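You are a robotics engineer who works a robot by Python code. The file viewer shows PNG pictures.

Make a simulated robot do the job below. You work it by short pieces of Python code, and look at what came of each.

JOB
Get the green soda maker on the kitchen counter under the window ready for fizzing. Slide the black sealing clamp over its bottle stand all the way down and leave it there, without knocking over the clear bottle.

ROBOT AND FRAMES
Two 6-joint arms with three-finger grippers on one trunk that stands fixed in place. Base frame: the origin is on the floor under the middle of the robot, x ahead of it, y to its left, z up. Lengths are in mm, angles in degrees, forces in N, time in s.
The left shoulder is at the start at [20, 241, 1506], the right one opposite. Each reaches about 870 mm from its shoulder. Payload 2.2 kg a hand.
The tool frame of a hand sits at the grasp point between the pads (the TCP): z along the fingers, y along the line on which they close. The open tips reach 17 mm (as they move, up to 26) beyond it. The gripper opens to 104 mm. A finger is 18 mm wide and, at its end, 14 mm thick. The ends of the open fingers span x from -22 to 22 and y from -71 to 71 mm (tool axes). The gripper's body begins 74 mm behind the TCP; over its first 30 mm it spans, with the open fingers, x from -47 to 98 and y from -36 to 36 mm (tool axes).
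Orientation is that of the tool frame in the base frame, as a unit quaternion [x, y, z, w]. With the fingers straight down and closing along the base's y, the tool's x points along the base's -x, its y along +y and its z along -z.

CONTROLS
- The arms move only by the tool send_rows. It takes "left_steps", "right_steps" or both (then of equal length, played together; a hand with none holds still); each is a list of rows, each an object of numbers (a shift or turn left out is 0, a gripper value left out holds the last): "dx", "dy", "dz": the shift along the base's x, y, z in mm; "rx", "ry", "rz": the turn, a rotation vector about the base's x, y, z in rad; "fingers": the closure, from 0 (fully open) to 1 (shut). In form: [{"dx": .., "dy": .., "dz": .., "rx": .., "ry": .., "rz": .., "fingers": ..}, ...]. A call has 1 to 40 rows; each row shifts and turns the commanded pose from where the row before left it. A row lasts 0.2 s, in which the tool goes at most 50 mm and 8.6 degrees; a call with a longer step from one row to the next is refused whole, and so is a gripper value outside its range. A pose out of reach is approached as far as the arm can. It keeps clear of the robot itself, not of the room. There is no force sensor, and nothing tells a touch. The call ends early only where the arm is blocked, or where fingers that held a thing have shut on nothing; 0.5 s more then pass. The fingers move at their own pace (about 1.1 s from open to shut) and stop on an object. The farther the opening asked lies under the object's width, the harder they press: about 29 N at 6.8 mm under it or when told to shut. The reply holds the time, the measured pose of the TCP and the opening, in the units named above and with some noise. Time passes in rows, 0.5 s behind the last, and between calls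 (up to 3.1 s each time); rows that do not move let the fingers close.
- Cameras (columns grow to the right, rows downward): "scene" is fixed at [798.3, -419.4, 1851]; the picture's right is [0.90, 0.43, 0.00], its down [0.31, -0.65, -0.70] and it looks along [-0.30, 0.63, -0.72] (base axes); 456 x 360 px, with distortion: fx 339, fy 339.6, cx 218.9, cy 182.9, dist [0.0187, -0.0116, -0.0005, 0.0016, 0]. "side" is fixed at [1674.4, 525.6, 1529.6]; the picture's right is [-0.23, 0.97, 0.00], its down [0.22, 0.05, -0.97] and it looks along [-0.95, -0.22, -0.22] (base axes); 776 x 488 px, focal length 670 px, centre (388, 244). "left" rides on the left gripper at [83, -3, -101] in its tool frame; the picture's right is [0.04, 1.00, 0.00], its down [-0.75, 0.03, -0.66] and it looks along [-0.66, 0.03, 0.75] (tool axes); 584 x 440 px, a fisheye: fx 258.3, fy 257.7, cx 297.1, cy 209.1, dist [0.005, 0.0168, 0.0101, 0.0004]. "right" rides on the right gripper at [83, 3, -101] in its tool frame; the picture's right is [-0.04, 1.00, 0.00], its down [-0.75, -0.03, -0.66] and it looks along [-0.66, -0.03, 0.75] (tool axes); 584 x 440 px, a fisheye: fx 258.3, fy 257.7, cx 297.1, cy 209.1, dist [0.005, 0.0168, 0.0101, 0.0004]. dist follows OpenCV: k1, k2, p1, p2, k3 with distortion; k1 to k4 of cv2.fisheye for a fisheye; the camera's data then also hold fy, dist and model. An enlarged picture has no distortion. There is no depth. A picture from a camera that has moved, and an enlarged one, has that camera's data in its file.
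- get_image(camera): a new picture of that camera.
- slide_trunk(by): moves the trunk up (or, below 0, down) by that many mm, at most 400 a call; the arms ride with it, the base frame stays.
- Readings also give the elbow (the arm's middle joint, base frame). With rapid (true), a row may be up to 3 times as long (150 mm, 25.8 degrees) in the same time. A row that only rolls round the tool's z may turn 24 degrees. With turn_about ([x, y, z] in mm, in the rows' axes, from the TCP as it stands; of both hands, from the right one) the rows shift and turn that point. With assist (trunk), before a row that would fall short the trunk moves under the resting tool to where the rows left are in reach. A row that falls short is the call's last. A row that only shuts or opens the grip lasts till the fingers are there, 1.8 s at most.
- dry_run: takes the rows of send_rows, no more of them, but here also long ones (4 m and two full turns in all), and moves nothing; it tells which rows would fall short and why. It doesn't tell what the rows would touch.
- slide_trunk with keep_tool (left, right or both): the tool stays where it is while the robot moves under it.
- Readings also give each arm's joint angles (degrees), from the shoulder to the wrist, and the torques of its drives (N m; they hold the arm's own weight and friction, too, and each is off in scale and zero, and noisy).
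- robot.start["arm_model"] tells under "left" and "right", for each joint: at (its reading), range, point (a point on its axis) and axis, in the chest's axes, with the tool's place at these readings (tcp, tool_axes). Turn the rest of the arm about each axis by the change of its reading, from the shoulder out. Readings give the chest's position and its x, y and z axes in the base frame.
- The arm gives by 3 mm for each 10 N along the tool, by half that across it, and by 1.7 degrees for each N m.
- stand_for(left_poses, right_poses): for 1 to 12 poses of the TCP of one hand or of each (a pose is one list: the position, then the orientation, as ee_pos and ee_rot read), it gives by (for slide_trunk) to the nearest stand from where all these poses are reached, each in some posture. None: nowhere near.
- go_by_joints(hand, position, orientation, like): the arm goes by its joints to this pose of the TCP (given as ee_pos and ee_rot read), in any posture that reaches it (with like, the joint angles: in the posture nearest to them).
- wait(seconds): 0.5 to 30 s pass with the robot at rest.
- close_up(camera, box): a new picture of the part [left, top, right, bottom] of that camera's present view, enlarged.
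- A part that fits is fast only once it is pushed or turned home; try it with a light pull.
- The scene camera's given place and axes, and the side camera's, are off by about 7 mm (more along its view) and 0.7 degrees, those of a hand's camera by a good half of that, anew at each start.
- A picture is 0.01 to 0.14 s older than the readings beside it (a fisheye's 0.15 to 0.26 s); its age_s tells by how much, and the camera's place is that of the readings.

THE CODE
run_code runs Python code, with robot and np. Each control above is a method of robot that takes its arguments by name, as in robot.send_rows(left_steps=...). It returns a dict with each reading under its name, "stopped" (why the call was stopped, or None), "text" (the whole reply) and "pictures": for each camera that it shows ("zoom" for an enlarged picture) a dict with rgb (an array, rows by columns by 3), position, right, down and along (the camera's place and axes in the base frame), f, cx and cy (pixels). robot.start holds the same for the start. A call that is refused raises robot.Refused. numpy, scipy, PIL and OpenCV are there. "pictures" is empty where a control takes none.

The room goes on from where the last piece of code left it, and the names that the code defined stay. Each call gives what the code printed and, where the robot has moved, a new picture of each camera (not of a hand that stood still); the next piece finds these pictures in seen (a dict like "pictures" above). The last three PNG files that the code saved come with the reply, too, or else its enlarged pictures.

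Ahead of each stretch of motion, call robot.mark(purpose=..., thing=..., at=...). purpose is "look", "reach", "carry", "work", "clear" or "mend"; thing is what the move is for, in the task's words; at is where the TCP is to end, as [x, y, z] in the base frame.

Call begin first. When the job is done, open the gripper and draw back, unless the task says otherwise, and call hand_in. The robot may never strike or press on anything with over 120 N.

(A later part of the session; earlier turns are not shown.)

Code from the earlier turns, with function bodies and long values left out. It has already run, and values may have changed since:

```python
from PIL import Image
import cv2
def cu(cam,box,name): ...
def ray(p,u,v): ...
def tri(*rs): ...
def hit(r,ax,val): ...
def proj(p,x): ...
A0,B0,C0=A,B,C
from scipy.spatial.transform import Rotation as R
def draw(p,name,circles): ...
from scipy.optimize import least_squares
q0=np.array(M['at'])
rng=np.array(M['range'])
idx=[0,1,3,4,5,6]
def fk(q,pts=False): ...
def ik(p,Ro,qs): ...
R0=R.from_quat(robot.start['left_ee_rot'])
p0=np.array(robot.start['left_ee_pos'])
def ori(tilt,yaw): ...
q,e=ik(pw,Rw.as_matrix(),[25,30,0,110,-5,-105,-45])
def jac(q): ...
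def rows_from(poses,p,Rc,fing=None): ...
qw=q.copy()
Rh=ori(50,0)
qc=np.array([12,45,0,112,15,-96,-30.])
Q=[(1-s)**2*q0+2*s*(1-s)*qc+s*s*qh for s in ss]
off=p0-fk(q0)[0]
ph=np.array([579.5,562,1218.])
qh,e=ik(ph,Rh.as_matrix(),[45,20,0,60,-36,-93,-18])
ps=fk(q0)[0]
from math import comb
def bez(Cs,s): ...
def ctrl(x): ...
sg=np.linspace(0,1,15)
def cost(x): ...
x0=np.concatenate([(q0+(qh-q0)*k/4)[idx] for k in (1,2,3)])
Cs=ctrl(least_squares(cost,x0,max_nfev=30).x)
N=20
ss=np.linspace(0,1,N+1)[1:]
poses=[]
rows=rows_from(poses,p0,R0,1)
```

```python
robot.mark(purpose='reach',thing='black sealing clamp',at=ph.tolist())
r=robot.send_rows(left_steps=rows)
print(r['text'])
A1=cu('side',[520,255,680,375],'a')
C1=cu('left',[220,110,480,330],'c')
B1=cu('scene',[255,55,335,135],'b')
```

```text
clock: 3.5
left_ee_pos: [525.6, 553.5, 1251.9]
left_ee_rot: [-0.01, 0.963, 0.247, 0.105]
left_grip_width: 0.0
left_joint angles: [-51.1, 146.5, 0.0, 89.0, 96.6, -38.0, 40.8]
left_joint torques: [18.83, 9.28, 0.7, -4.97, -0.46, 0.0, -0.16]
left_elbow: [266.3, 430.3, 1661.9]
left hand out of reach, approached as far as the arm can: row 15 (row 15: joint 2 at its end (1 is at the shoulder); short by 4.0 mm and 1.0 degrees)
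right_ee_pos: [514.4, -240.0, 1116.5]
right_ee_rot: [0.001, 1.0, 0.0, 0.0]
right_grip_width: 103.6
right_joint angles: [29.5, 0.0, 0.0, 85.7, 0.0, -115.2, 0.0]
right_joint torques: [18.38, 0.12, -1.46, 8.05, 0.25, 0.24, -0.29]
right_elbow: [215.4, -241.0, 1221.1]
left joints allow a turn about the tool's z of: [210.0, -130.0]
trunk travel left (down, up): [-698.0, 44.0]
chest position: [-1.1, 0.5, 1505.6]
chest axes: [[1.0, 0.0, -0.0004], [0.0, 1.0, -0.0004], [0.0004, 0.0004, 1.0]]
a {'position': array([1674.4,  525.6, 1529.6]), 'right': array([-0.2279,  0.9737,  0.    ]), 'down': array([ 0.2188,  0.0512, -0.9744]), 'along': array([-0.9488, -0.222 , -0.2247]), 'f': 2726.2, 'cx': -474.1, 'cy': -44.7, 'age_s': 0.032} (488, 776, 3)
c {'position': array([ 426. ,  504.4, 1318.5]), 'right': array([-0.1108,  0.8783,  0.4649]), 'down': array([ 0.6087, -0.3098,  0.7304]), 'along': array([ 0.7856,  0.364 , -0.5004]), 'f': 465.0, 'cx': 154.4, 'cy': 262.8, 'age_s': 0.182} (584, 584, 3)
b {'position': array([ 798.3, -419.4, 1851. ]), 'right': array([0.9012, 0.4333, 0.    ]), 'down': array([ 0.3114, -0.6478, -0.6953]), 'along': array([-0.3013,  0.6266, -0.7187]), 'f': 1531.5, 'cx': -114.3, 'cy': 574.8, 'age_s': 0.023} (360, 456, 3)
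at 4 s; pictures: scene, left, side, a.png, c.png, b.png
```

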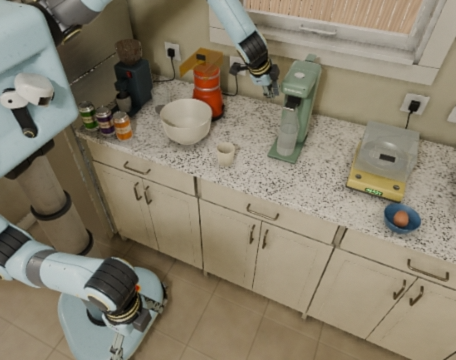

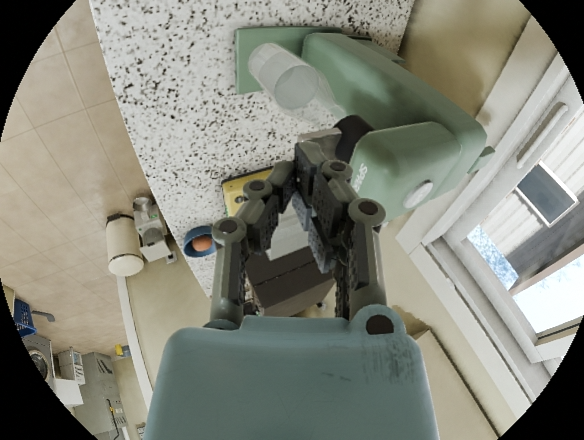

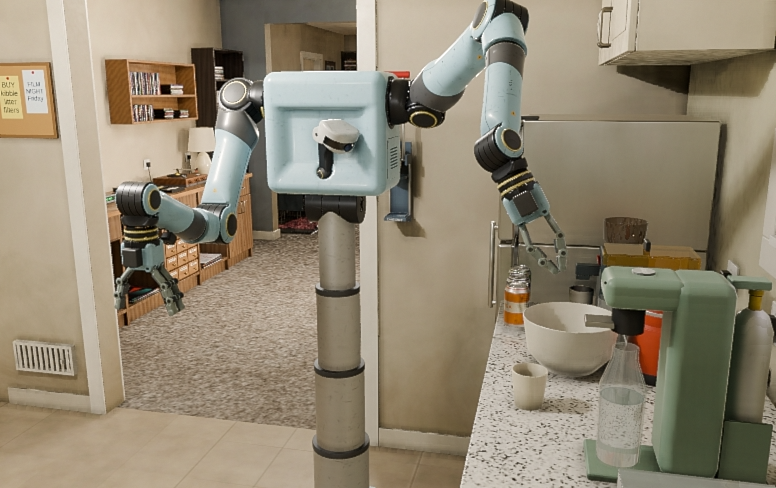

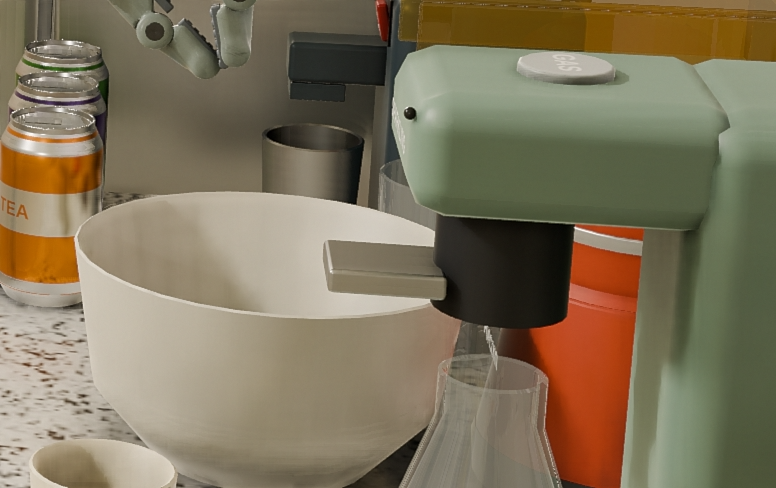

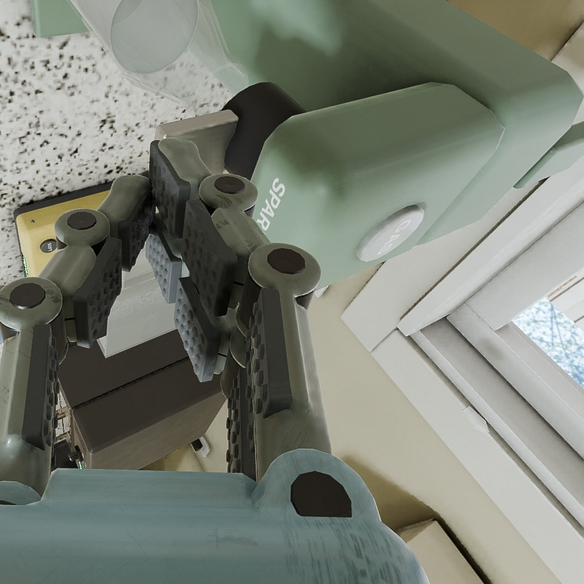

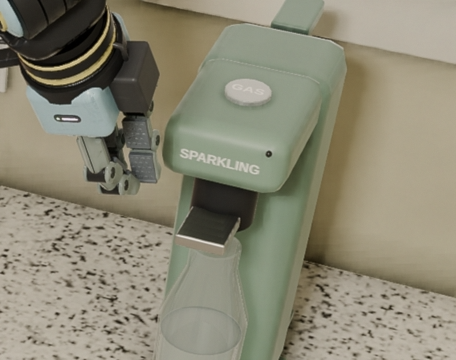

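```python
qn=np.array(r['left_joint angles']);pn=np.array(r['left_ee_pos']);Rn=R.from_quat(r['left_ee_rot'])
print(fk(qn)[0],pn)
def ori2(ty,tx,roll):  # lean toward +y, lean toward +x, roll
    return R.from_euler('x',ty,degrees=True)*R.from_euler('y',-tx,degrees=True)*R.from_quat([0,1,0,0])*R.from_euler('z',roll,degrees=True)
rng_save=rng.copy()
rng=rng.copy();rng[0,0]=-100;rng[1,1]=175
for dzt in (40,0,-100,-200):
  for ty,tx in [(25,0),(35,0),(45,0),(35,-15),(45,-15),(25,30),(35,30),(25,50),(35,50),(45,50),(45,65)]:
    Ro=ori2(ty,tx,0).as_matrix();out=[]
    for z in (1178,1115):
        p=np.array([579.5,615,z-dzt])-Ro@[0,-10,24]
        q,e=ik(p,Ro,qn);out.append(f"{q[idx].round()} {e:.0f}")
    print(dzt,ty,tx,*out)
rng=rng_save
```

```text
[ 524.2439801   552.03885909 1253.25267234] [ 525.6  553.5 1251.9]
40 25 0 [-85. 153.  37. 148. -50.  -8.] 0 [-100.  154.   20.  157.  -52.  -12.] 2
40 35 0 [-84. 155.  44. 131. -47.   8.] 0 [-98. 157.  28. 139. -48.   4.] 0
40 45 0 [-85. 159.  46. 116. -49.  23.] 0 [-99. 160.  31. 124. -49.  18.] 0
40 35 -15 [-100.  159.   11.  145.  -73.   -5.] 25 [-100.  159.   21.  142.  -63.    1.] 43
40 45 -15 [-100.  161.   15.  134.  -71.    5.] 22 [-100.  161.   25.  131.  -63.   12.] 44
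40 25 30 [-69. 139.  75.  54. -12.  73.] 0 [-81. 143.  67.  29.  -9. 105.] 0
40 35 30 [-70. 143.  78.  41. -23.  85.] 0 [-82. 147.  70.  33. -21.  99.] 0
40 25 50 [-71. 132.  80. -28. -28. 146.] 0 [-85. 138.  71. -31. -32. 160.] 0
40 35 50 [-73. 135.  83. -15. -36. 129.] 0 [-86. 141.  73. -17. -38. 142.] 0
40 45 50 [-75. 138.  84.  -7. -44. 119.] 0 [-89. 144.  74.  -7. -45. 129.] 0
40 45 65 [-82. 134.  79. -29. -55. 135.] 0 [-97. 141.  67. -25. -58. 144.] 0
0 25 0 [-78. 152.  42. 144. -51.  -7.] 0 [-90. 153.  32. 151. -50.  -9.] 0
0 35 0 [-77. 155.  49. 128. -49.   9.] 0 [-88. 156.  40. 133. -47.   8.] 0
0 45 0 [-79. 158.  52. 114. -51.  23.] 0 [-90. 159.  42. 118. -49.  22.] 0
0 35 -15 [-97. 158.  11. 144. -76.  -8.] 17 [-100.  159.   15.  144.  -69.   -3.] 30
0 45 -15 [-99. 161.  11. 135. -76.   0.] 13 [-100.  161.   19.  133.  -68.    7.] 29
0 25 30 [-61. 137.  78.  67. -14.  57.] 0 [-73. 141.  72.  45. -10.  84.] 0
0 35 30 [-63. 141.  82.  47. -25.  75.] 0 [-74. 144.  75.  38. -22.  91.] 0
0 25 50 [-62. 128.  85. -22. -24. 134.] 0 [-76. 134.  77. -30. -30. 151.] 0
0 35 50 [-64. 131.  87. -11. -33. 119.] 0 [-78. 137.  79. -16. -37. 134.] 0
0 45 50 [-67. 134.  89.  -5. -43. 111.] 0 [-80. 140.  80.  -7. -45. 123.] 0
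0 45 65 [-72. 129.  85. -31. -52. 129.] 0 [-87. 137.  75. -28. -57. 139.] 0
-100 25 0 [-65. 151.  48. 139. -58.  -8.] 0 [-73. 151.  46. 142. -53.  -7.] 0
-100 35 0 [-64. 153.  55. 125. -55.   6.] 0 [-72. 154.  52. 126. -51.   8.] 0
-100 45 0 [-65. 156.  60. 112. -56.  19.] 0 [-73. 157.  56. 113. -52.  22.] 0
-100 35 -15 [-88. 158.  11. 141. -84. -13.] 7 [-94. 158.  11. 143. -79.  -9.] 12
-100 45 -15 [-87. 160.  16. 132. -82.  -4.] 0 [-96. 161.  11. 134. -79.  -2.] 6
-100 25 30 [-45. 134.  83.  88. -24.  29.] 0 [-55. 136.  81.  76. -18.  45.] 0
-100 35 30 [-46. 137.  88.  65. -30.  50.] 0 [-56. 139.  85.  54. -26.  65.] 0
-100 25 50 [-39. 119.  92.  19. -18.  80.] 0 [-53. 124.  88. -12. -20. 118.] 0
-100 35 50 [-42. 121.  95.  11. -28.  83.] 0 [-56. 127.  91.  -5. -31. 108.] 0
-100 45 50 [-45. 125.  97.   7. -38.  84.] 0 [-59. 130.  93.  -2. -41. 102.] 0
-100 45 65 [-46. 115.  96. -27. -37. 104.] 0 [-63. 124.  90. -32. -47. 121.] 0
-200 25 0 [-57. 151.  44. 139. -69. -13.] 0 [-62. 151.  48. 139. -62.  -9.] 0
-200 35 0 [-55. 154.  54. 126. -64.  -1.] 0 [-60. 153.  56. 125. -59.   4.] 0
-200 45 0 [-54. 156.  60. 114. -63.  11.] 0 [-60. 156.  61. 113. -59.  16.] 0
-200 35 -15 [-79. 158.  11. 138. -91. -18.] 9 [-84. 158.  11. 140. -87. -14.] 6
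-200 45 -15 [-76. 160.  20. 128. -87.  -8.] 0 [-81. 160.  21. 130. -82.  -4.] 0
-200 25 30 [-32. 134.  83. 103. -34.  11.] 0 [-40. 133.  84.  94. -27.  22.] 0
-200 35 30 [-33. 137.  88.  82. -36.  28.] 0 [-41. 136.  88.  71. -32.  41.] 0
-200 25 50 [-21. 115.  94.  61. -24.  33.] 0 [-32. 116.  93.  38. -19.  58.] 0
-200 35 50 [-23. 117.  98.  42. -29.  46.] 0 [-34. 119.  97.  23. -28.  68.] 0
-200 45 50 [-26. 119. 101.  29. -36.  54.] 0 [-37. 122.  99.  15. -37.  72.] 0
-200 45 65 [-16.  98. 101.  10. -28.  46.] 0 [-35. 109.  98. -18. -32.  87.] 0
at 4 s; pictures: none, as the robot has not moved
```

```python
A2=cu('side',[490,170,600,285],'a')
im=A2['rgb'].copy();Rm=Rn.as_matrix()
for x,col in((0,(255,0,0)),):
    for y in range(-60,61,20):
        for z in range(-100,41,20):
            q_=proj(A2,pn+Rm@[x,y,z]);cv2.circle(im,(int(q_[0]),int(q_[1])),2 if (y or z) else 5,col,-1)
Image.fromarray(im).save('a.png')
C2=cu('left',[280,95,380,195],'c')
B2=cu('scene',[245,55,300,110],'b')
```

```text
a {'position': array([1674.4,  525.6, 1529.6]), 'right': array([-0.2279,  0.9737,  0.    ]), 'down': array([ 0.2188,  0.0512, -0.9744]), 'along': array([-0.9488, -0.222 , -0.2247]), 'f': 2844.8, 'cx': -278.2, 'cy': 314.0, 'age_s': 0.032} (488, 776, 3)
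c {'position': array([ 426. ,  504.4, 1318.5]), 'right': array([-0.1108,  0.8783,  0.4649]), 'down': array([ 0.6087, -0.3098,  0.7304]), 'along': array([ 0.7856,  0.364 , -0.5004]), 'f': 1340.5, 'cx': 100.8, 'cy': 657.6, 'age_s': 0.182} (584, 584, 3)
b {'position': array([ 798.3, -419.4, 1851. ]), 'right': array([0.9012, 0.4333, 0.    ]), 'down': array([ 0.3114, -0.6478, -0.6953]), 'along': array([-0.3013,  0.6266, -0.7187]), 'f': 2229.9, 'cx': -123.3, 'cy': 836.9, 'age_s': 0.023} (360, 456, 3)
at 4 s; pictures: a.png, c.png, b.png
```

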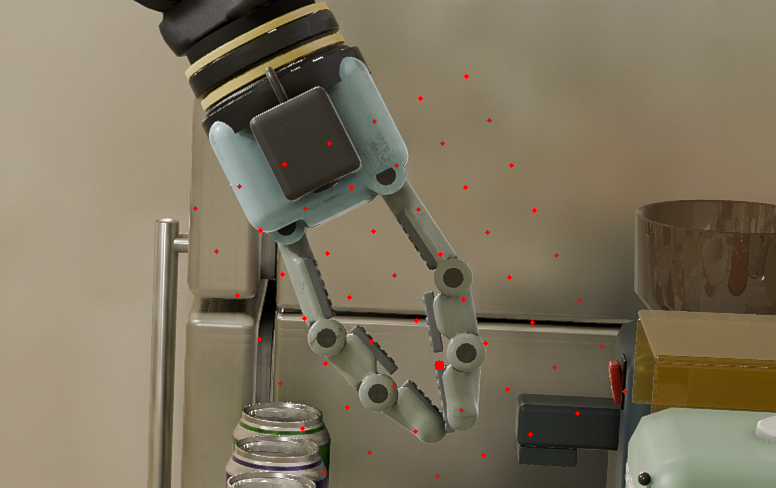

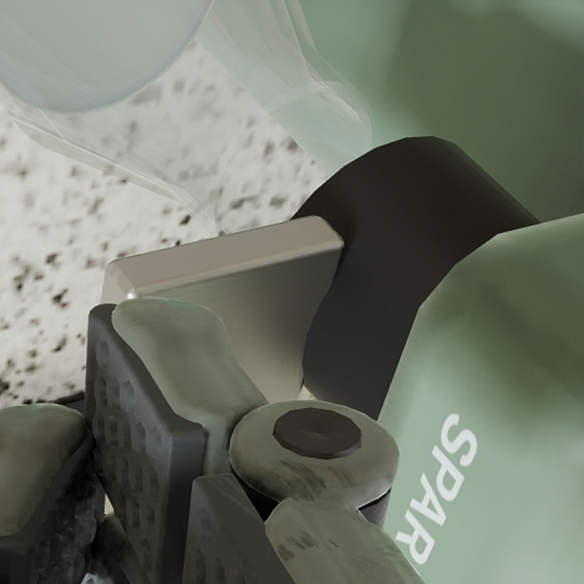

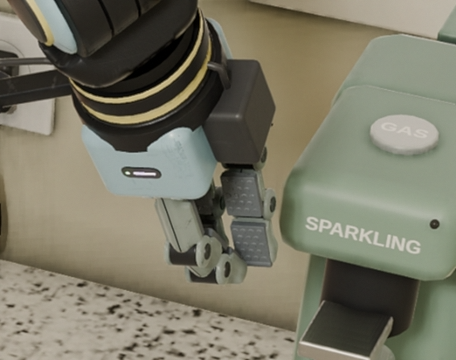

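```python
print('tip top -x',tri(ray(C0,147,229),ray(C2,131,294)))
print('root top -x',tri(ray(C0,349,236),ray(C2,343,245)))
print('tip bot -x',tri(ray(C0,141,203),ray(C2,108,263)))
# finger spheres (centre, radius) in the tool frame
prof=[(7,20,7),(13,9,7),(19,-2,8.5),(24,-16,7),(28,-31,8.5),(26,-52,7),(24,-74,9)]
SP=[(x,y,z,r_) for y,z,r_ in prof for x in(-17,0,17)]+[(x,-y,z,r_) for y,z,r_ in prof for x in(-4,4)]
SP+=[(x,y,z,2) for x in(-47,98) for y in(-36,36) for z in(-74,-104)]
SP=np.array(SP,float)
def clear(p,Ro):
    W=p+SP[:,:3]@Ro.T
    hd=np.linalg.norm(W-np.clip(W,[533,629,1203],[626,800,1262]),axis=1)-SP[:,3]
    cy=np.linalg.norm(W[:,:2]-[579,672],axis=1)-26-SP[:,3]
    return hd.min(),cy.min()
def place(Ro,c):
    W=SP[:,:3]@Ro.T;low=W[:,2]-SP[:,3];k=low.argmin()
    return np.array(c)-(W[k]-[0,0,SP[k,3]]),k,low[:21].min()-low[k]
for ty,tx,roll in [(40,25,0),(45,25,0),(45,30,0),(45,30,15),(45,30,-15),(50,30,0),(50,35,0),(50,35,15),(50,35,-15),(55,35,0)]:
    Ro=ori2(ty,tx,roll).as_matrix();p,k,gap=place(Ro,[578,616,1168])
    print(ty,tx,roll,p.round(1),SP[k],round(gap,1),np.round(clear(p,Ro)),np.round(clear(p+[0,0,8],Ro)))
    for dzt in(-60,-100):
        print('     ',dzt,*[f"{q[idx].round()} {e:.0f}" for q,e in (ik(p+[0,0,d-dzt],Ro,qn) for d in (0,-55))])
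```

```text
tip top -x (array([ 558.8,  604.9, 1170.7]), [0.0, 0.0])
root top -x (array([ 559.2,  646.8, 1170.7]), [0.0, 0.0])
tip bot -x (array([ 558.2,  604.6, 1163.3]), [0.2, 0.2])
40 25 0 [ 573.2  608.6 1194.7] [ 4. -7. 20.  7.] 4.8 [-6. 11.] [-6. 11.]
      -60 [-57. 144.  83.  65. -32.  56.] 0 [-66. 146.  79.  60. -30.  66.] 0
      -100 [-51. 143.  85.  70. -34.  49.] 0 [-59. 144.  82.  64. -31.  59.] 0
45 25 0 [ 573.2  606.9 1194. ] [ 4. -7. 20.  7.] 6.0 [-4. 11.] [-4. 11.]
      -60 [-58. 146.  84.  60. -37.  62.] 0 [-66. 147.  81.  54. -35.  71.] 6
      -100 [-52. 144.  86.  64. -38.  55.] 0 [-61. 146.  83.  58. -36.  64.] 0
45 30 0 [ 571.5  607.3 1193.6] [ 4. -7. 20.  7.] 5.3 [-5. 10.] [-5. 10.]
      -60 [-57. 143.  87.  47. -36.  71.] 0 [-66. 145.  83.  42. -35.  81.] 2
      -100 [-51. 141.  90.  52. -37.  63.] 0 [-60. 143.  86.  45. -36.  73.] 0
45 30 15 [ 572.9  605.8 1193.3] [ 4. -7. 20.  7.] 8.8 [-4.  9.] [-6.  9.]
      -60 [-57. 143.  87.  47. -36.  56.] 0 [-66. 145.  83.  42. -35.  66.] 3
      -100 [-51. 142.  89.  52. -37.  48.] 0 [-60. 144.  86.  46. -36.  59.] 0
45 30 -15 [ 688.9  673.7 1197.4] [ 98. -36. -74.   2.] 5.4 [ -3. -11.] [ -3. -11.]
      -60 [-66. 146.  61.  77. -21.  56.] 54 [-66. 144.  67.  62. -21.  71.] 86
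      -100 [-66. 147.  56.  90. -22.  43.] 34 [-66. 146.  62.  73. -21.  61.] 62
50 30 0 [ 571.5  605.7 1192.8] [ 4. -7. 20.  7.] 6.5 [-3. 11.] [-3. 11.]
      -60 [-59. 144.  88.  44. -41.  73.] 0 [-66. 146.  85.  39. -40.  81.] 11
      -100 [-52. 143.  90.  48. -42.  66.] 0 [-61. 145.  87.  43. -41.  76.] 0
50 35 0 [ 700.7  642.5 1194.7] [ 98. -36. -74.   2.] 8.3 [ -2. -18.] [ -2. -18.]
      -60 [-66. 147.  65.  52. -23.  64.] 55 [-66. 147.  71.  46. -25.  71.] 88
      -100 [-66. 147.  61.  60. -20.  55.] 38 [-66. 147.  67.  50. -23.  66.] 63
50 35 15 [ 571.2  604.6 1192. ] [ 4. -7. 20.  7.] 9.6 [-3.  9.] [-5.  9.]
      -60 [-58. 142.  90.  33. -42.  65.] 0 [-66. 144.  87.  29. -41.  73.] 9
      -100 [-51. 140.  93.  37. -42.  57.] 0 [-61. 142.  89.  32. -42.  68.] 0
50 35 -15 [ 690.4  663.6 1208.6] [ 98. -36. -74.   2.] 18.1 [ -6. -11.] [ -6. -11.]
      -60 [-66. 147.  63.  58. -23.  73.] 44 [-66. 145.  69.  46. -24.  84.] 77
      -100 [-66. 147.  58.  68. -21.  62.] 23 [-66. 146.  65.  54. -23.  76.] 52
55 35 0 [ 700.7  640.3 1197. ] [ 98. -36. -74.   2.] 12.7 [ -2. -13.] [ -2. -13.]
      -60 [-66. 147.  67.  45. -26.  68.] 59 [-66. 147.  72.  41. -29.  73.] 92
      -100 [-66. 147.  63.  49. -24.  62.] 43 [-66. 147.  69.  43. -27.  70.] 67
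at 4 s; pictures: none, as the robot has not moved
```

```python
NF=35
def clear(p,Ro):
    W=p+SP[:,:3]@Ro.T
    hd=np.linalg.norm(W-np.clip(W,[533+15,630+15,1201+15],[626-15,800,1262]),axis=1)-SP[:,3]-15
    cy=np.linalg.norm(W[:,:2]-[579,672],axis=1)-26-SP[:,3]
    return hd.min(),cy.min()
def place(Ro,c):
    W=SP[:NF,:3]@Ro.T;low=W[:,2]-SP[:NF,3];k=low.argmin()
    return np.array(c)-(W[k]-[0,0,SP[k,3]]),k,low[21:].min()-low[:21].min()
res=[]
for ty in (25,30,35,40,45,50):
  for tx in (25,30,35,40,45):
    for roll in (0,-10,-20,-30,-40,-50):
        Rr=ori2(ty,tx,roll);Ro=Rr.as_matrix();p,k,gap=place(Ro,[578,616,1170])
        c=min(min(clear(p,Ro)),min(clear(p+[0,0,8],Ro)))
        res.append((c,ty,tx,roll,k,gap,p,np.degrees((Rr*Rn.inv()).magnitude())))
res.sort(key=lambda t:-t[0])
for c,ty,tx,roll,k,gap,p,ang in res[:22]:
    Ro=ori2(ty,tx,roll).as_matrix()
    print(round(c,1),ty,tx,roll,SP[k,:3],round(gap,1),p.round(),round(ang),*[f"{q[idx].round()} {e:.0f}" for q,e in (ik(p+[0,0,d+100],Ro,qn) for d in (0,-55))])
```

```text
11.7 50 40 -20 [17.  7. 20.] 0.4 [ 579.  595. 1194.] 35 [-51. 139.  94.  28. -42.  99.] 0 [-61. 142.  90.  23. -42. 109.] 0
11.0 50 45 -20 [17.  7. 20.] 1.1 [ 577.  595. 1194.] 38 [-51. 135.  96.  18. -43. 104.] 0 [-61. 139.  92.  12. -44. 115.] 0
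10.8 45 35 -20 [17.  7. 20.] 0.7 [ 582.  596. 1195.] 29 [-51. 141.  91.  42. -37.  90.] 0 [-60. 143.  88.  36. -36. 102.] 0
10.6 50 40 -30 [17.  7. 20.] 3.2 [ 579.  597. 1196.] 38 [-51. 139.  94.  28. -42. 108.] 0 [-61. 142.  90.  23. -42. 119.] 0
10.2 45 40 -20 [17.  7. 20.] 1.6 [ 579.  596. 1196.] 33 [-49. 137.  94.  31. -37.  97.] 0 [-59. 140.  90.  23. -37. 110.] 0
10.1 50 45 -30 [17.  7. 20.] 4.0 [ 577.  597. 1196.] 41 [-50. 135.  96.  18. -42. 113.] 0 [-60. 138.  92.  12. -44. 125.] 0
9.8 50 35 -30 [17.  7. 20.] 2.4 [ 581.  597. 1196.] 35 [-52. 142.  92.  39. -41. 102.] 0 [-61. 145.  88.  34. -41. 112.] 0
9.6 45 45 -20 [17.  7. 20.] 2.3 [ 577.  596. 1196.] 37 [-48. 133.  96.  19. -38. 103.] 0 [-59. 137.  92.  12. -39. 116.] 0
8.6 50 30 -30 [17.  7. 20.] 1.6 [ 584.  597. 1196.] 32 [-54. 146.  89.  51. -41.  96.] 0 [-62. 147.  85.  45. -40. 105.] 2
8.6 40 40 -10 [17.  7. 20.] 0.1 [ 579.  596. 1195.] 30 [-48. 136.  93.  33. -32.  86.] 0 [-57. 138.  90.  24. -32. 100.] 0
8.5 40 30 -20 [17.  7. 20.] 0.9 [ 584.  598. 1197.] 24 [-50. 142.  87.  61. -32.  78.] 0 [-59. 144.  84.  53. -30.  89.] 0
8.4 40 35 -20 [17.  7. 20.] 1.9 [ 582.  598. 1197.] 28 [-49. 139.  90.  47. -32.  87.] 0 [-58. 141.  87.  38. -31. 100.] 0
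8.2 40 40 -20 [17.  7. 20.] 2.8 [ 579.  598. 1197.] 32 [-48. 135.  93.  34. -32.  95.] 0 [-57. 138.  89.  24. -32. 109.] 0
8.1 40 45 -10 [17.  7. 20.] 0.8 [ 577.  596. 1195.] 35 [-47. 132.  95.  21. -33.  93.] 0 [-57. 135.  91.  11. -34. 108.] 0
8.1 45 40 -30 [17.  7. 20.] 4.3 [ 579.  599. 1198.] 37 [-49. 137.  93.  31. -37. 106.] 0 [-59. 140.  90.  23. -37. 119.] 0
7.8 40 45 -20 [17.  7. 20.] 3.6 [ 577.  598. 1197.] 36 [-47. 132.  95.  21. -33. 102.] 0 [-57. 135.  91.  12. -34. 117.] 0
7.8 45 35 -30 [17.  7. 20.] 3.4 [ 581.  599. 1198.] 34 [-50. 140.  91.  43. -36. 100.] 0 [-59. 143.  88.  36. -36. 111.] 0
7.6 45 45 -30 [17.  7. 20.] 5.2 [ 577.  599. 1198.] 40 [-48. 133.  95.  19. -37. 112.] 0 [-58. 136.  92.  12. -39. 126.] 0
7.4 50 25 -30 [17.  7. 20.] 0.7 [ 586.  598. 1195.] 31 [-54. 147.  86.  60. -41.  89.] 8 [-61. 147.  84.  53. -39.  98.] 16
7.3 35 35 -10 [17.  7. 20.] 0.5 [ 581.  597. 1197.] 24 [-48. 138.  89.  53. -27.  72.] 0 [-57. 140.  86.  41. -26.  88.] 0
7.2 50 45 -40 [17.  7. 20.] 6.8 [ 576.  599. 1198.] 46 [-50. 134.  96.  18. -42. 122.] 0 [-60. 138.  92.  12. -44. 134.] 0
7.0 35 40 -10 [17.  7. 20.] 1.4 [ 579.  597. 1197.] 29 [-46. 134.  92.  38. -27.  82.] 0 [-56. 136.  88.  25. -27.  99.] 0
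at 4 s; pictures: none, as the robot has not moved
```

```python
pm,Rmm=fk(qn);ok=True
for d in (25,50,75,100):
    q,e=ik(pm+[0,0,d],Rmm,qn);print(d,q.round(1),round(e,2));ok&=e<0.5
Rp=ori2(45,35,-20);pc,k,gap=place(Rp.as_matrix(),[575,618,1170.5])
print(pc,(pc+SP[[0,2,21,22],:3]@Rp.as_matrix().T).round())
assert ok
robot.mark(purpose='reach',thing='black sealing clamp',at=(pc+[0,0,8]).round().tolist())
r=robot.slide_trunk(by=-100,keep_tool='left');print(r['text'])
pn=np.array(r['left_ee_pos']);Rn=R.from_quat(r['left_ee_rot']);qn=np.array(r['left_joint angles']);chest=np.array(r['chest position'])
from scipy.spatial.transform import Slerp
sl=Slerp([0,1],R.concatenate([Rn,Rp]))
pe=pc+[0,0,8];pmid=pe+[-8,-35,8]
poses=[(bez([pn,pmid,pe],s),sl(min(1,s*1.2))) for s in (.12,.26,.4,.54,.68,.8,.91,1)]
q=qn
for pp,RR in poses:
    q,e=ik(pp,RR.as_matrix(),q);W=pp+SP[:NF,:3]@RR.as_matrix().T
    print(pp.round(),q.round(),round(e,1),np.round(clear(pp,RR.as_matrix())),(W[:,2]-SP[:NF,3]).min().round())
rows=rows_from(poses,pn,Rn)
print(robot.dry_run(left_steps=rows+[dict(dz=-35),dict(dz=-35)])['text'])
```

```text
25 [-47.6 146.1   0.   89.8  98.5 -40.2  37.8] 0.0
50 [-44.2 145.8   0.   90.2 100.5 -42.5  34.8] 0.0
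75 [-41.  145.7   0.   90.3 102.6 -44.7  31.7] 0.0
100 [-38.1 145.9   0.   90.1 104.9 -47.   28.7] 0.0
[ 578.575406    598.42549962 1195.99473997] [[ 601.  613. 1199.]
 [ 575.  618. 1178.]
 [ 595.  604. 1183.]
 [ 589.  605. 1178.]]
clock: 5.8
left_ee_pos: [525.7, 553.0, 1252.2]
left_ee_rot: [-0.01, 0.963, 0.247, 0.105]
left_grip_width: 0.0
left_joint angles: [-37.5, 145.6, 0.0, 90.6, 104.4, -47.1, 29.0]
left_joint torques: [17.45, 11.61, 0.69, -5.62, -0.68, 0.15, -0.05]
left_elbow: [218.3, 433.9, 1609.0]
right_ee_pos: [516.8, -240.9, 1017.6]
right_ee_rot: [0.001, 1.0, 0.0, 0.0]
right_grip_width: 103.6
right_joint angles: [29.7, 0.0, 0.0, 86.0, 0.0, -115.3, 0.0]
right_joint torques: [17.6, -0.75, -1.72, 7.93, 0.22, 0.3, -0.3]
right_elbow: [217.1, -239.9, 1121.8]
trunk travel left (down, up): [-598.0, 144.0]
chest position: [1.6, 0.1, 1404.9]
chest axes: [[1.0, 0.0, -0.0052], [0.0, 1.0, -0.0001], [0.0052, 0.0001, 1.0]]
[ 536.  556. 1243.] [-39. 145.   0.  91.  98. -43.  36.] 0.0 [51. 70.] 1215.0
[ 547.  560. 1233.] [-41. 145.   0.  92.  89. -40.  45.] 0.0 [46. 64.] 1206.0
[ 556.  565. 1225.] [-42. 144.   0.  93.  78. -38.  56.] 0.0 [41. 58.] 1198.0
[ 563.  571. 1218.] [-44. 143.   0.  94.  67. -37.  67.] 0.0 [34. 51.] 1192.0
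[ 570.  579. 1212.] [-45. 141.   0.  94.  55. -37.  78.] 0.0 [27. 43.] 1187.0
[ 574.  585. 1208.] [-47. 140.   0.  95.  45. -38.  87.] 0.0 [20. 35.] 1183.0
[ 577.  592. 1206.] [-48. 140.   0.  94.  43. -38.  89.] 0.0 [14. 27.] 1180.0
[ 579.  598. 1204.] [-48. 139.   0.  92.  43. -37.  88.] 0.0 [ 9. 21.] 1178.0
every row is in reach
at 6 s; pictures: scene, right, side
```

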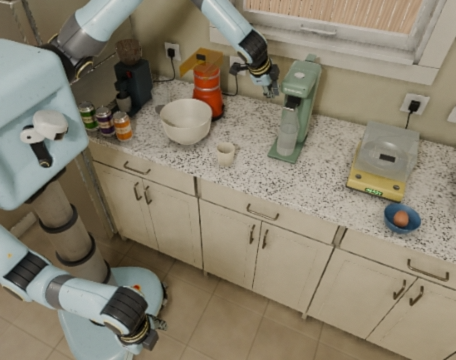

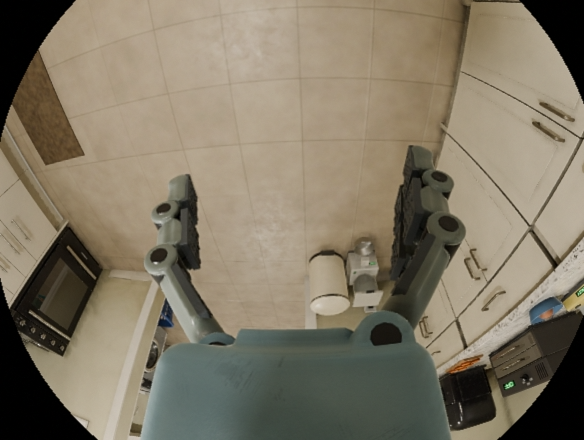

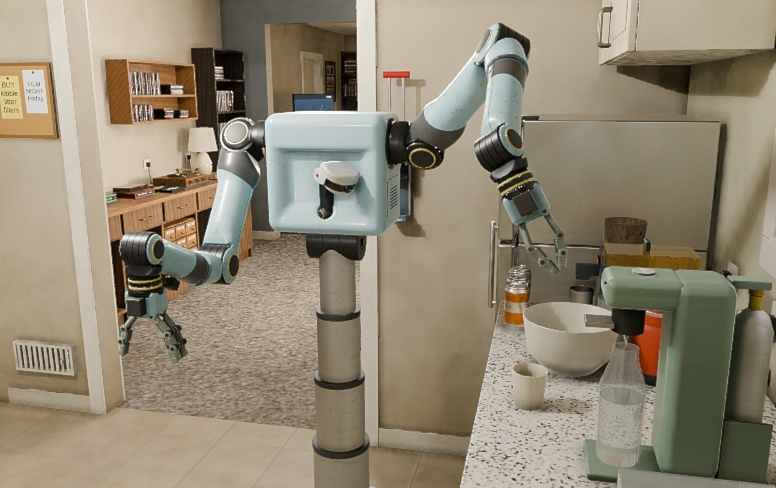

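```python
robot.mark(purpose='reach',thing='black sealing clamp',at=pe.round(1).tolist())
r=robot.send_rows(left_steps=rows)
def show(r): print(r['stopped'],*[l for l in r['text'].split('\n') if l.startswith('left')],sep='\n')
show(r)
A3=cu('side',[550,275,680,375],'a')
C3=cu('left',[220,70,400,250],'c')
B3=cu('scene',[262,72,322,132],'b')
```

```text
None
left_ee_pos: [576.9, 597.3, 1202.5]
left_ee_rot: [-0.042, 0.887, 0.313, 0.336]
left_grip_width: 0.0
left_joint angles: [-48.1, 139.6, 0.0, 92.9, 42.8, -37.9, 88.8]
left_joint torques: [18.83, 10.54, 0.76, -4.68, -0.69, -0.8, -0.1]
left_elbow: [236.8, 466.7, 1554.1]
left joints allow a turn about the tool's z of: [260.0, -80.0]
a {'position': array([1674.4,  525.6, 1529.6]), 'right': array([-0.2279,  0.9737,  0.    ]), 'down': array([ 0.2188,  0.0512, -0.9744]), 'along': array([-0.9488, -0.222 , -0.2247]), 'f': 3271.5, 'cx': -719.8, 'cy': -151.3, 'age_s': 0.03} (488, 776, 3)
c {'position': array([ 458.6,  547.6, 1205.7]), 'right': array([-0.3162,  0.8049,  0.5022]), 'down': array([ 0.1977, -0.4618,  0.8646]), 'along': array([ 0.9279,  0.3727, -0.0131]), 'f': 722.7, 'cx': 246.3, 'cy': 459.4, 'age_s': 0.179} (584, 584, 3)
b {'position': array([ 798.3, -419.4, 1851. ]), 'right': array([0.9012, 0.4333, 0.    ]), 'down': array([ 0.3114, -0.6478, -0.6953]), 'along': array([-0.3013,  0.6266, -0.7187]), 'f': 2041.2, 'cx': -210.6, 'cy': 664.4, 'age_s': 0.021} (360, 456, 3)
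at 8 s; pictures: scene, left, side, a.png, c.png, b.png
```

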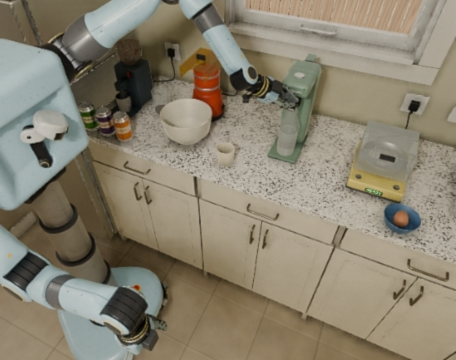

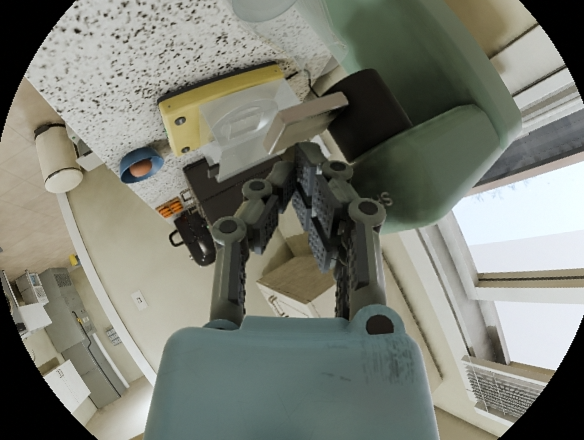

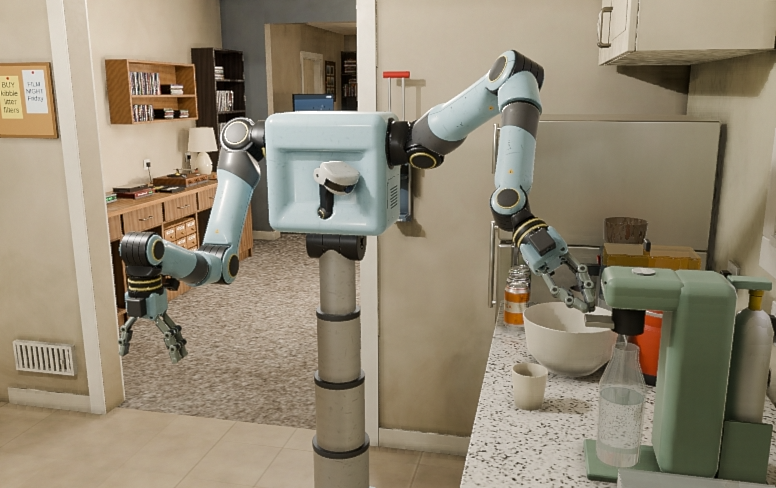

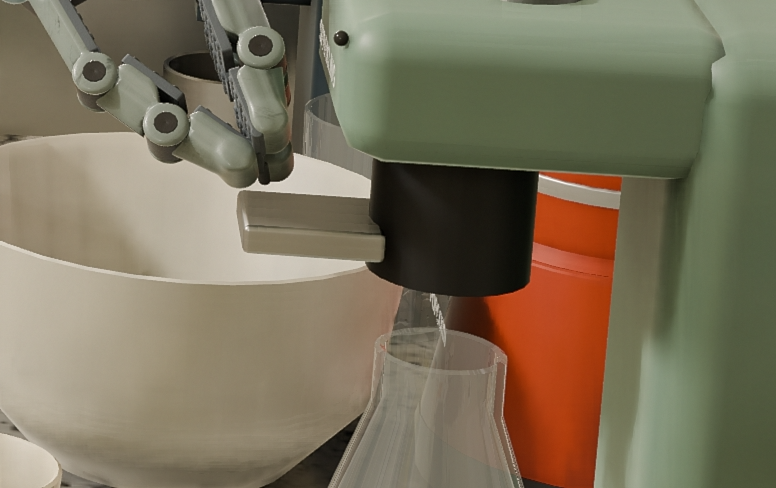

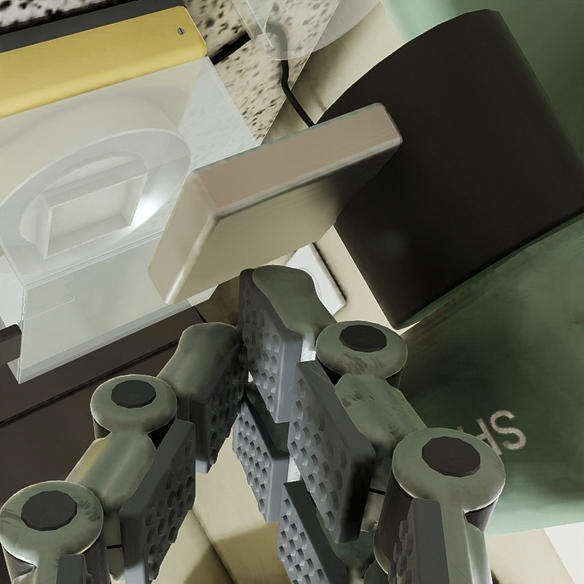

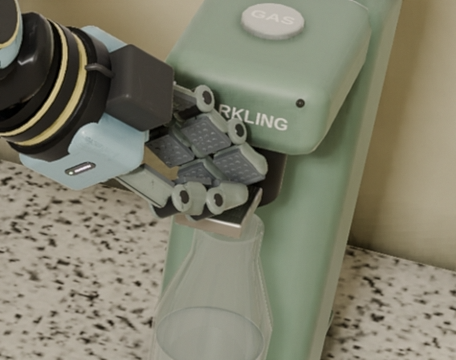

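```python
pn=np.array(r['left_ee_pos']);tq0=np.array(r['left_joint torques'])
robot.mark(purpose='work',thing='black sealing clamp',at=(pn+[0,7,-33]).round(1).tolist())
r=robot.send_rows(left_steps=[dict(dy=4,dz=-4),dict(dy=3,dz=-4)]+[dict(dz=-5)]*5)
show(r)
A4=cu('side',[550,275,680,375],'a')
C4=cu('left',[220,70,400,250],'c')
```

```text
None
left_ee_pos: [578.7, 604.0, 1171.1]
left_ee_rot: [-0.041, 0.887, 0.314, 0.336]
left_grip_width: 0.0
left_joint angles: [-53.6, 140.1, 0.0, 90.3, 38.2, -36.9, 94.8]
left_joint torques: [17.75, 9.78, 0.67, -4.12, -0.35, -0.39, -0.12]
left_elbow: [253.0, 461.6, 1535.5]
left joints allow a turn about the tool's z of: [260.0, -70.0]
a {'position': array([1674.4,  525.6, 1529.6]), 'right': array([-0.2279,  0.9737,  0.    ]), 'down': array([ 0.2188,  0.0512, -0.9744]), 'along': array([-0.9488, -0.222 , -0.2247]), 'f': 3271.5, 'cx': -719.8, 'cy': -151.3, 'age_s': 0.014} (488, 776, 3)
c {'position': array([ 458.9,  554.6, 1173.8]), 'right': array([-0.3156,  0.8039,  0.5041]), 'down': array([ 0.1981, -0.4638,  0.8635]), 'along': array([ 0.928 ,  0.3724, -0.0129]), 'f': 722.7, 'cx': 246.3, 'cy': 459.4, 'age_s': 0.163} (584, 584, 3)
at 10 s; pictures: scene, left, side, a.png, c.png
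```

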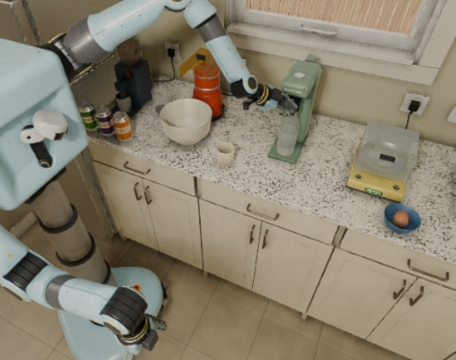

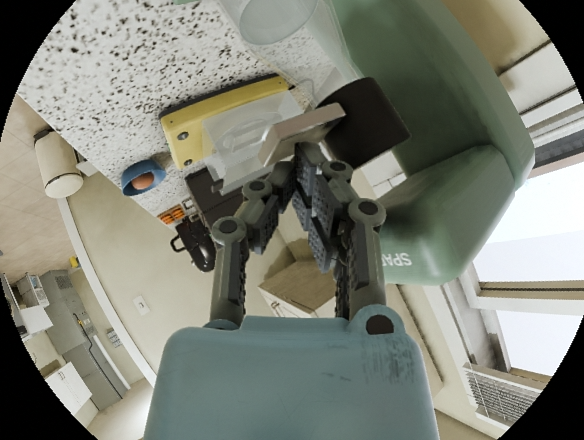

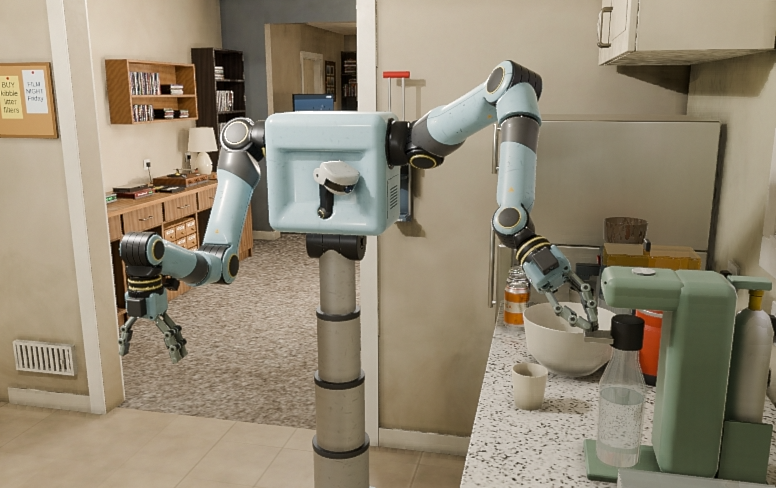

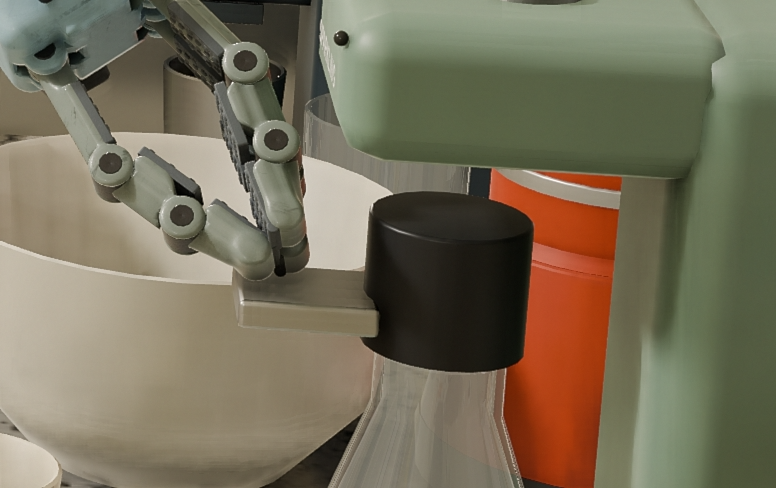

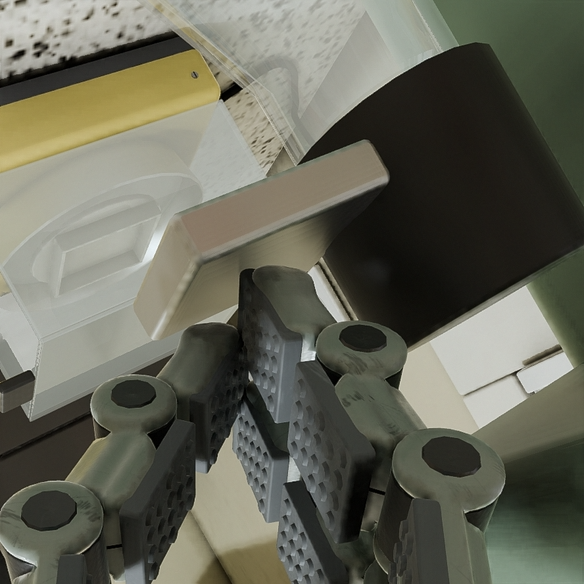

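```python
def tabz(P):
    g=lambda p:cv2.cvtColor(p['rgb'],cv2.COLOR_RGB2GRAY).astype(np.float32)
    T=g(A4)[285:342,340:400];m=cv2.matchTemplate(g(P),T,cv2.TM_CCOEFF_NORMED);_,s,_,(u,v)=cv2.minMaxLoc(m)
    return round(s,2),hit(ray(P,u+38,v+26),0,598.5)
def force(r):
    q=np.array(r['left_joint angles']);J=jac(q)[:3]*0.3
    return np.linalg.lstsq(J.T,(np.array(r['left_joint torques'])-tq0)[idx],rcond=None)[0].round(1)
print(tabz(A3),tabz(A4),force(r))
pn=np.array(r['left_ee_pos'])
robot.mark(purpose='work',thing='black sealing clamp',at=(pn+[0,0,-7]).round(1).tolist())
r=robot.send_rows(left_steps=[dict(dz=-3),dict(dz=-2),dict(dz=-2)])
show(r)
A5=cu('side',[550,275,680,375],'a')
print(tabz(A5),force(r))
```

```text
(0.95, array([ 598.5,  646.8, 1163.7])) (1.0, array([ 598.5,  646.8, 1137.5])) [-0.4  0.4 -1.9]
None
left_ee_pos: [578.2, 603.3, 1167.6]
left_ee_rot: [-0.04, 0.886, 0.317, 0.337]
left_grip_width: 0.0
left_joint angles: [-54.5, 140.5, 0.0, 89.8, 37.7, -37.0, 95.8]
left_joint torques: [12.71, 8.43, 0.78, -1.42, 0.19, 1.13, 0.01]
left_elbow: [252.7, 455.6, 1536.4]
left joints allow a turn about the tool's z of: [270.0, -70.0]
a {'position': array([1674.4,  525.6, 1529.6]), 'right': array([-0.2279,  0.9737,  0.    ]), 'down': array([ 0.2188,  0.0512, -0.9744]), 'along': array([-0.9488, -0.222 , -0.2247]), 'f': 3271.5, 'cx': -719.8, 'cy': -151.3, 'age_s': 0.027} (488, 776, 3)
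(0.99, array([ 598.5,  646.9, 1135.4])) [  2.3   0.4 -12.2]
at 11 s; pictures: scene, side, a.png
```

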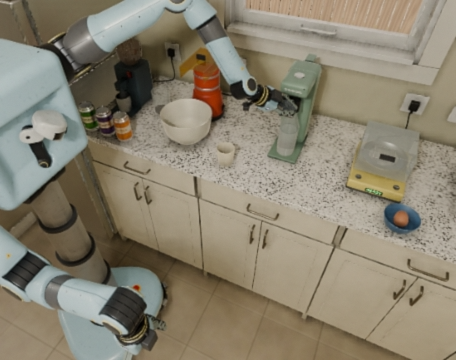

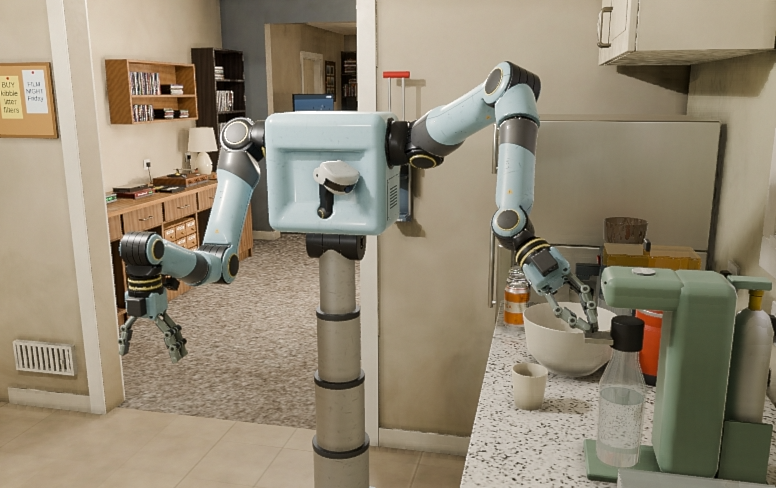

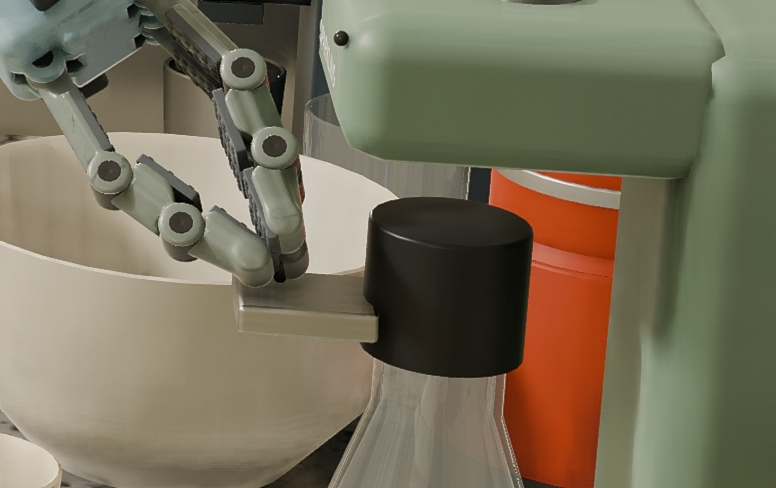

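```python
pn=np.array(r['left_ee_pos'])
robot.mark(purpose='work',thing='black sealing clamp',at=(pn+[0,0,-4]).round(1).tolist())
r=robot.send_rows(left_steps=[dict(dz=-2,dy=.5),dict(dz=-2,dy=.5)])
show(r)
A6=cu('side',[550,275,680,375],'a')
C6=cu('left',[230,10,430,210],'c')
print(tabz(A6),force(r))
```

```text
None
left_ee_pos: [578.2, 603.2, 1167.4]
left_ee_rot: [-0.04, 0.885, 0.319, 0.338]
left_grip_width: 0.0
left_joint angles: [-54.6, 140.6, 0.0, 89.8, 37.5, -37.2, 96.0]
left_joint torques: [9.34, 6.79, 0.79, 0.19, 0.52, 1.55, 0.12]
left_elbow: [255.0, 461.8, 1537.4]
left joints allow a turn about the tool's z of: [270.0, -70.0]
a {'position': array([1674.4,  525.6, 1529.6]), 'right': array([-0.2279,  0.9737,  0.    ]), 'down': array([ 0.2188,  0.0512, -0.9744]), 'along': array([-0.9488, -0.222 , -0.2247]), 'f': 3271.5, 'cx': -719.8, 'cy': -151.3, 'age_s': 0.027} (488, 776, 3)
c {'position': array([ 459.2,  554.4, 1171. ]), 'right': array([-0.318 ,  0.7978,  0.5122]), 'down': array([ 0.1969, -0.4729,  0.8588]), 'along': array([ 0.9274,  0.374 , -0.0066]), 'f': 544.9, 'cx': 188.4, 'cy': 581.7, 'age_s': 0.177} (584, 584, 3)
(0.99, array([ 598.5,  646.9, 1135.4])) [  2.2   1.6 -18.1]
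at 11 s; pictures: scene, side, a.png, c.png
```

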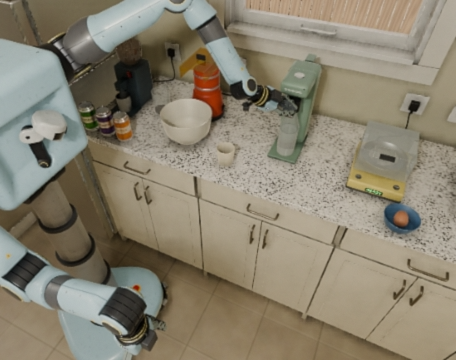

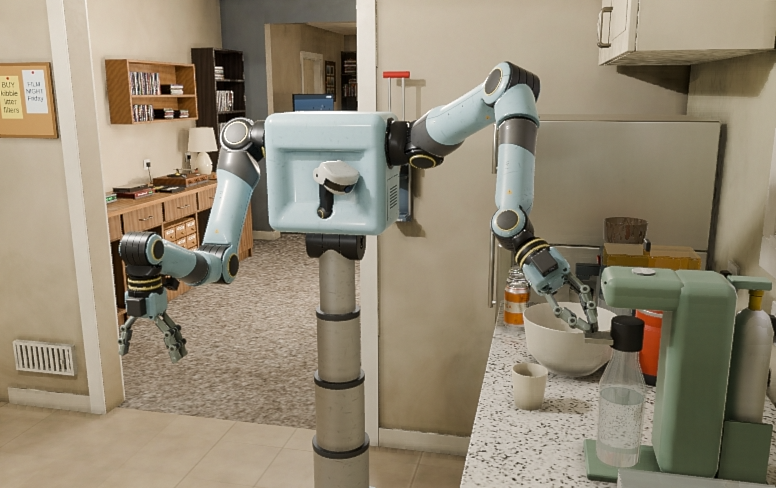

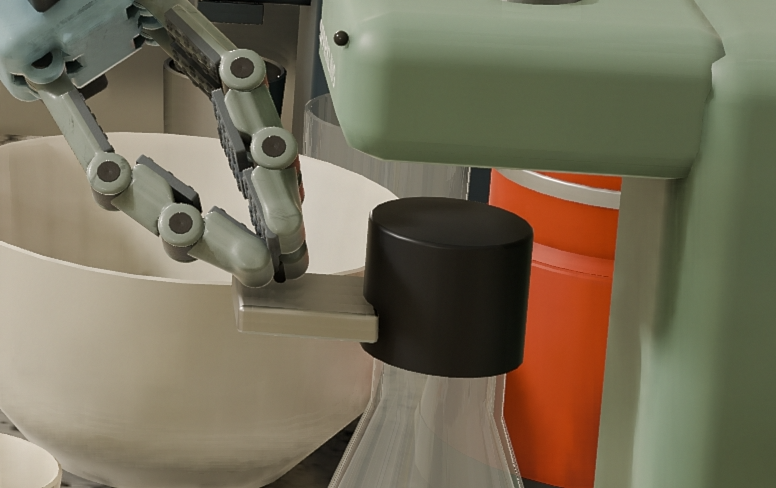

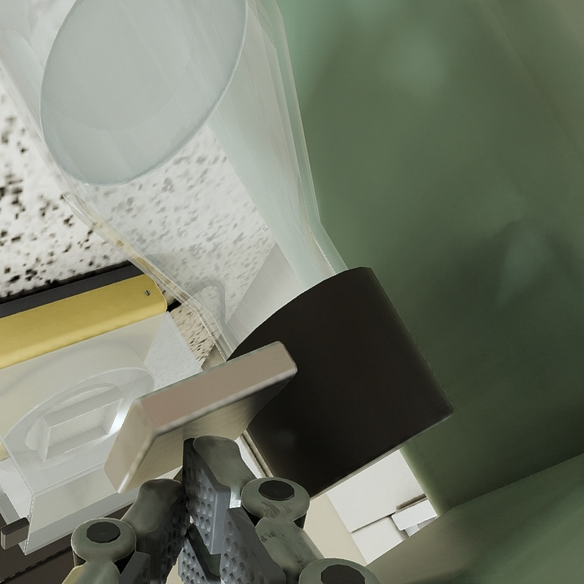

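```python
C7=cu('left',[270,45,380,155],'c')
B7=cu('scene',[265,95,315,145],'b')
A7=cu('side',[585,310,665,385],'a')
az=lambda P,u,v:round(float(np.degrees(np.arctan2(ray(P,u,v)[1][1],ray(P,u,v)[1][0]))),1)
print('clamp',az(C6,371,268),az(C6,453,412),az(C6,310,497),'neck',az(C6,320,222),az(C6,347,268),az(C6,200,318))
```

```text
c {'position': array([ 459.2,  554.4, 1171. ]), 'right': array([-0.318 ,  0.7978,  0.5122]), 'down': array([ 0.1969, -0.4729,  0.8588]), 'along': array([ 0.9274,  0.374 , -0.0066]), 'f': 1062.5, 'cx': 151.7, 'cy': 811.2, 'age_s': 0.177} (584, 584, 3)
b {'position': array([ 798.3, -419.4, 1851. ]), 'right': array([0.9012, 0.4333, 0.    ]), 'down': array([ 0.3114, -0.6478, -0.6953]), 'along': array([-0.3013,  0.6266, -0.7187]), 'f': 2444.7, 'cx': -283.3, 'cy': 631.4, 'age_s': 0.018} (360, 456, 3)
a {'position': array([1674.4,  525.6, 1529.6]), 'right': array([-0.2279,  0.9737,  0.    ]), 'down': array([ 0.2188,  0.0512, -0.9744]), 'along': array([-0.9488, -0.222 , -0.2247]), 'f': 4362.0, 'cx': -1154.1, 'cy': -429.4, 'age_s': 0.027} (488, 776, 3)
clamp 52.2 51.9 37.1 neck 50.6 50.6 36.9
at 11 s; pictures: c.png, b.png, a.png
```

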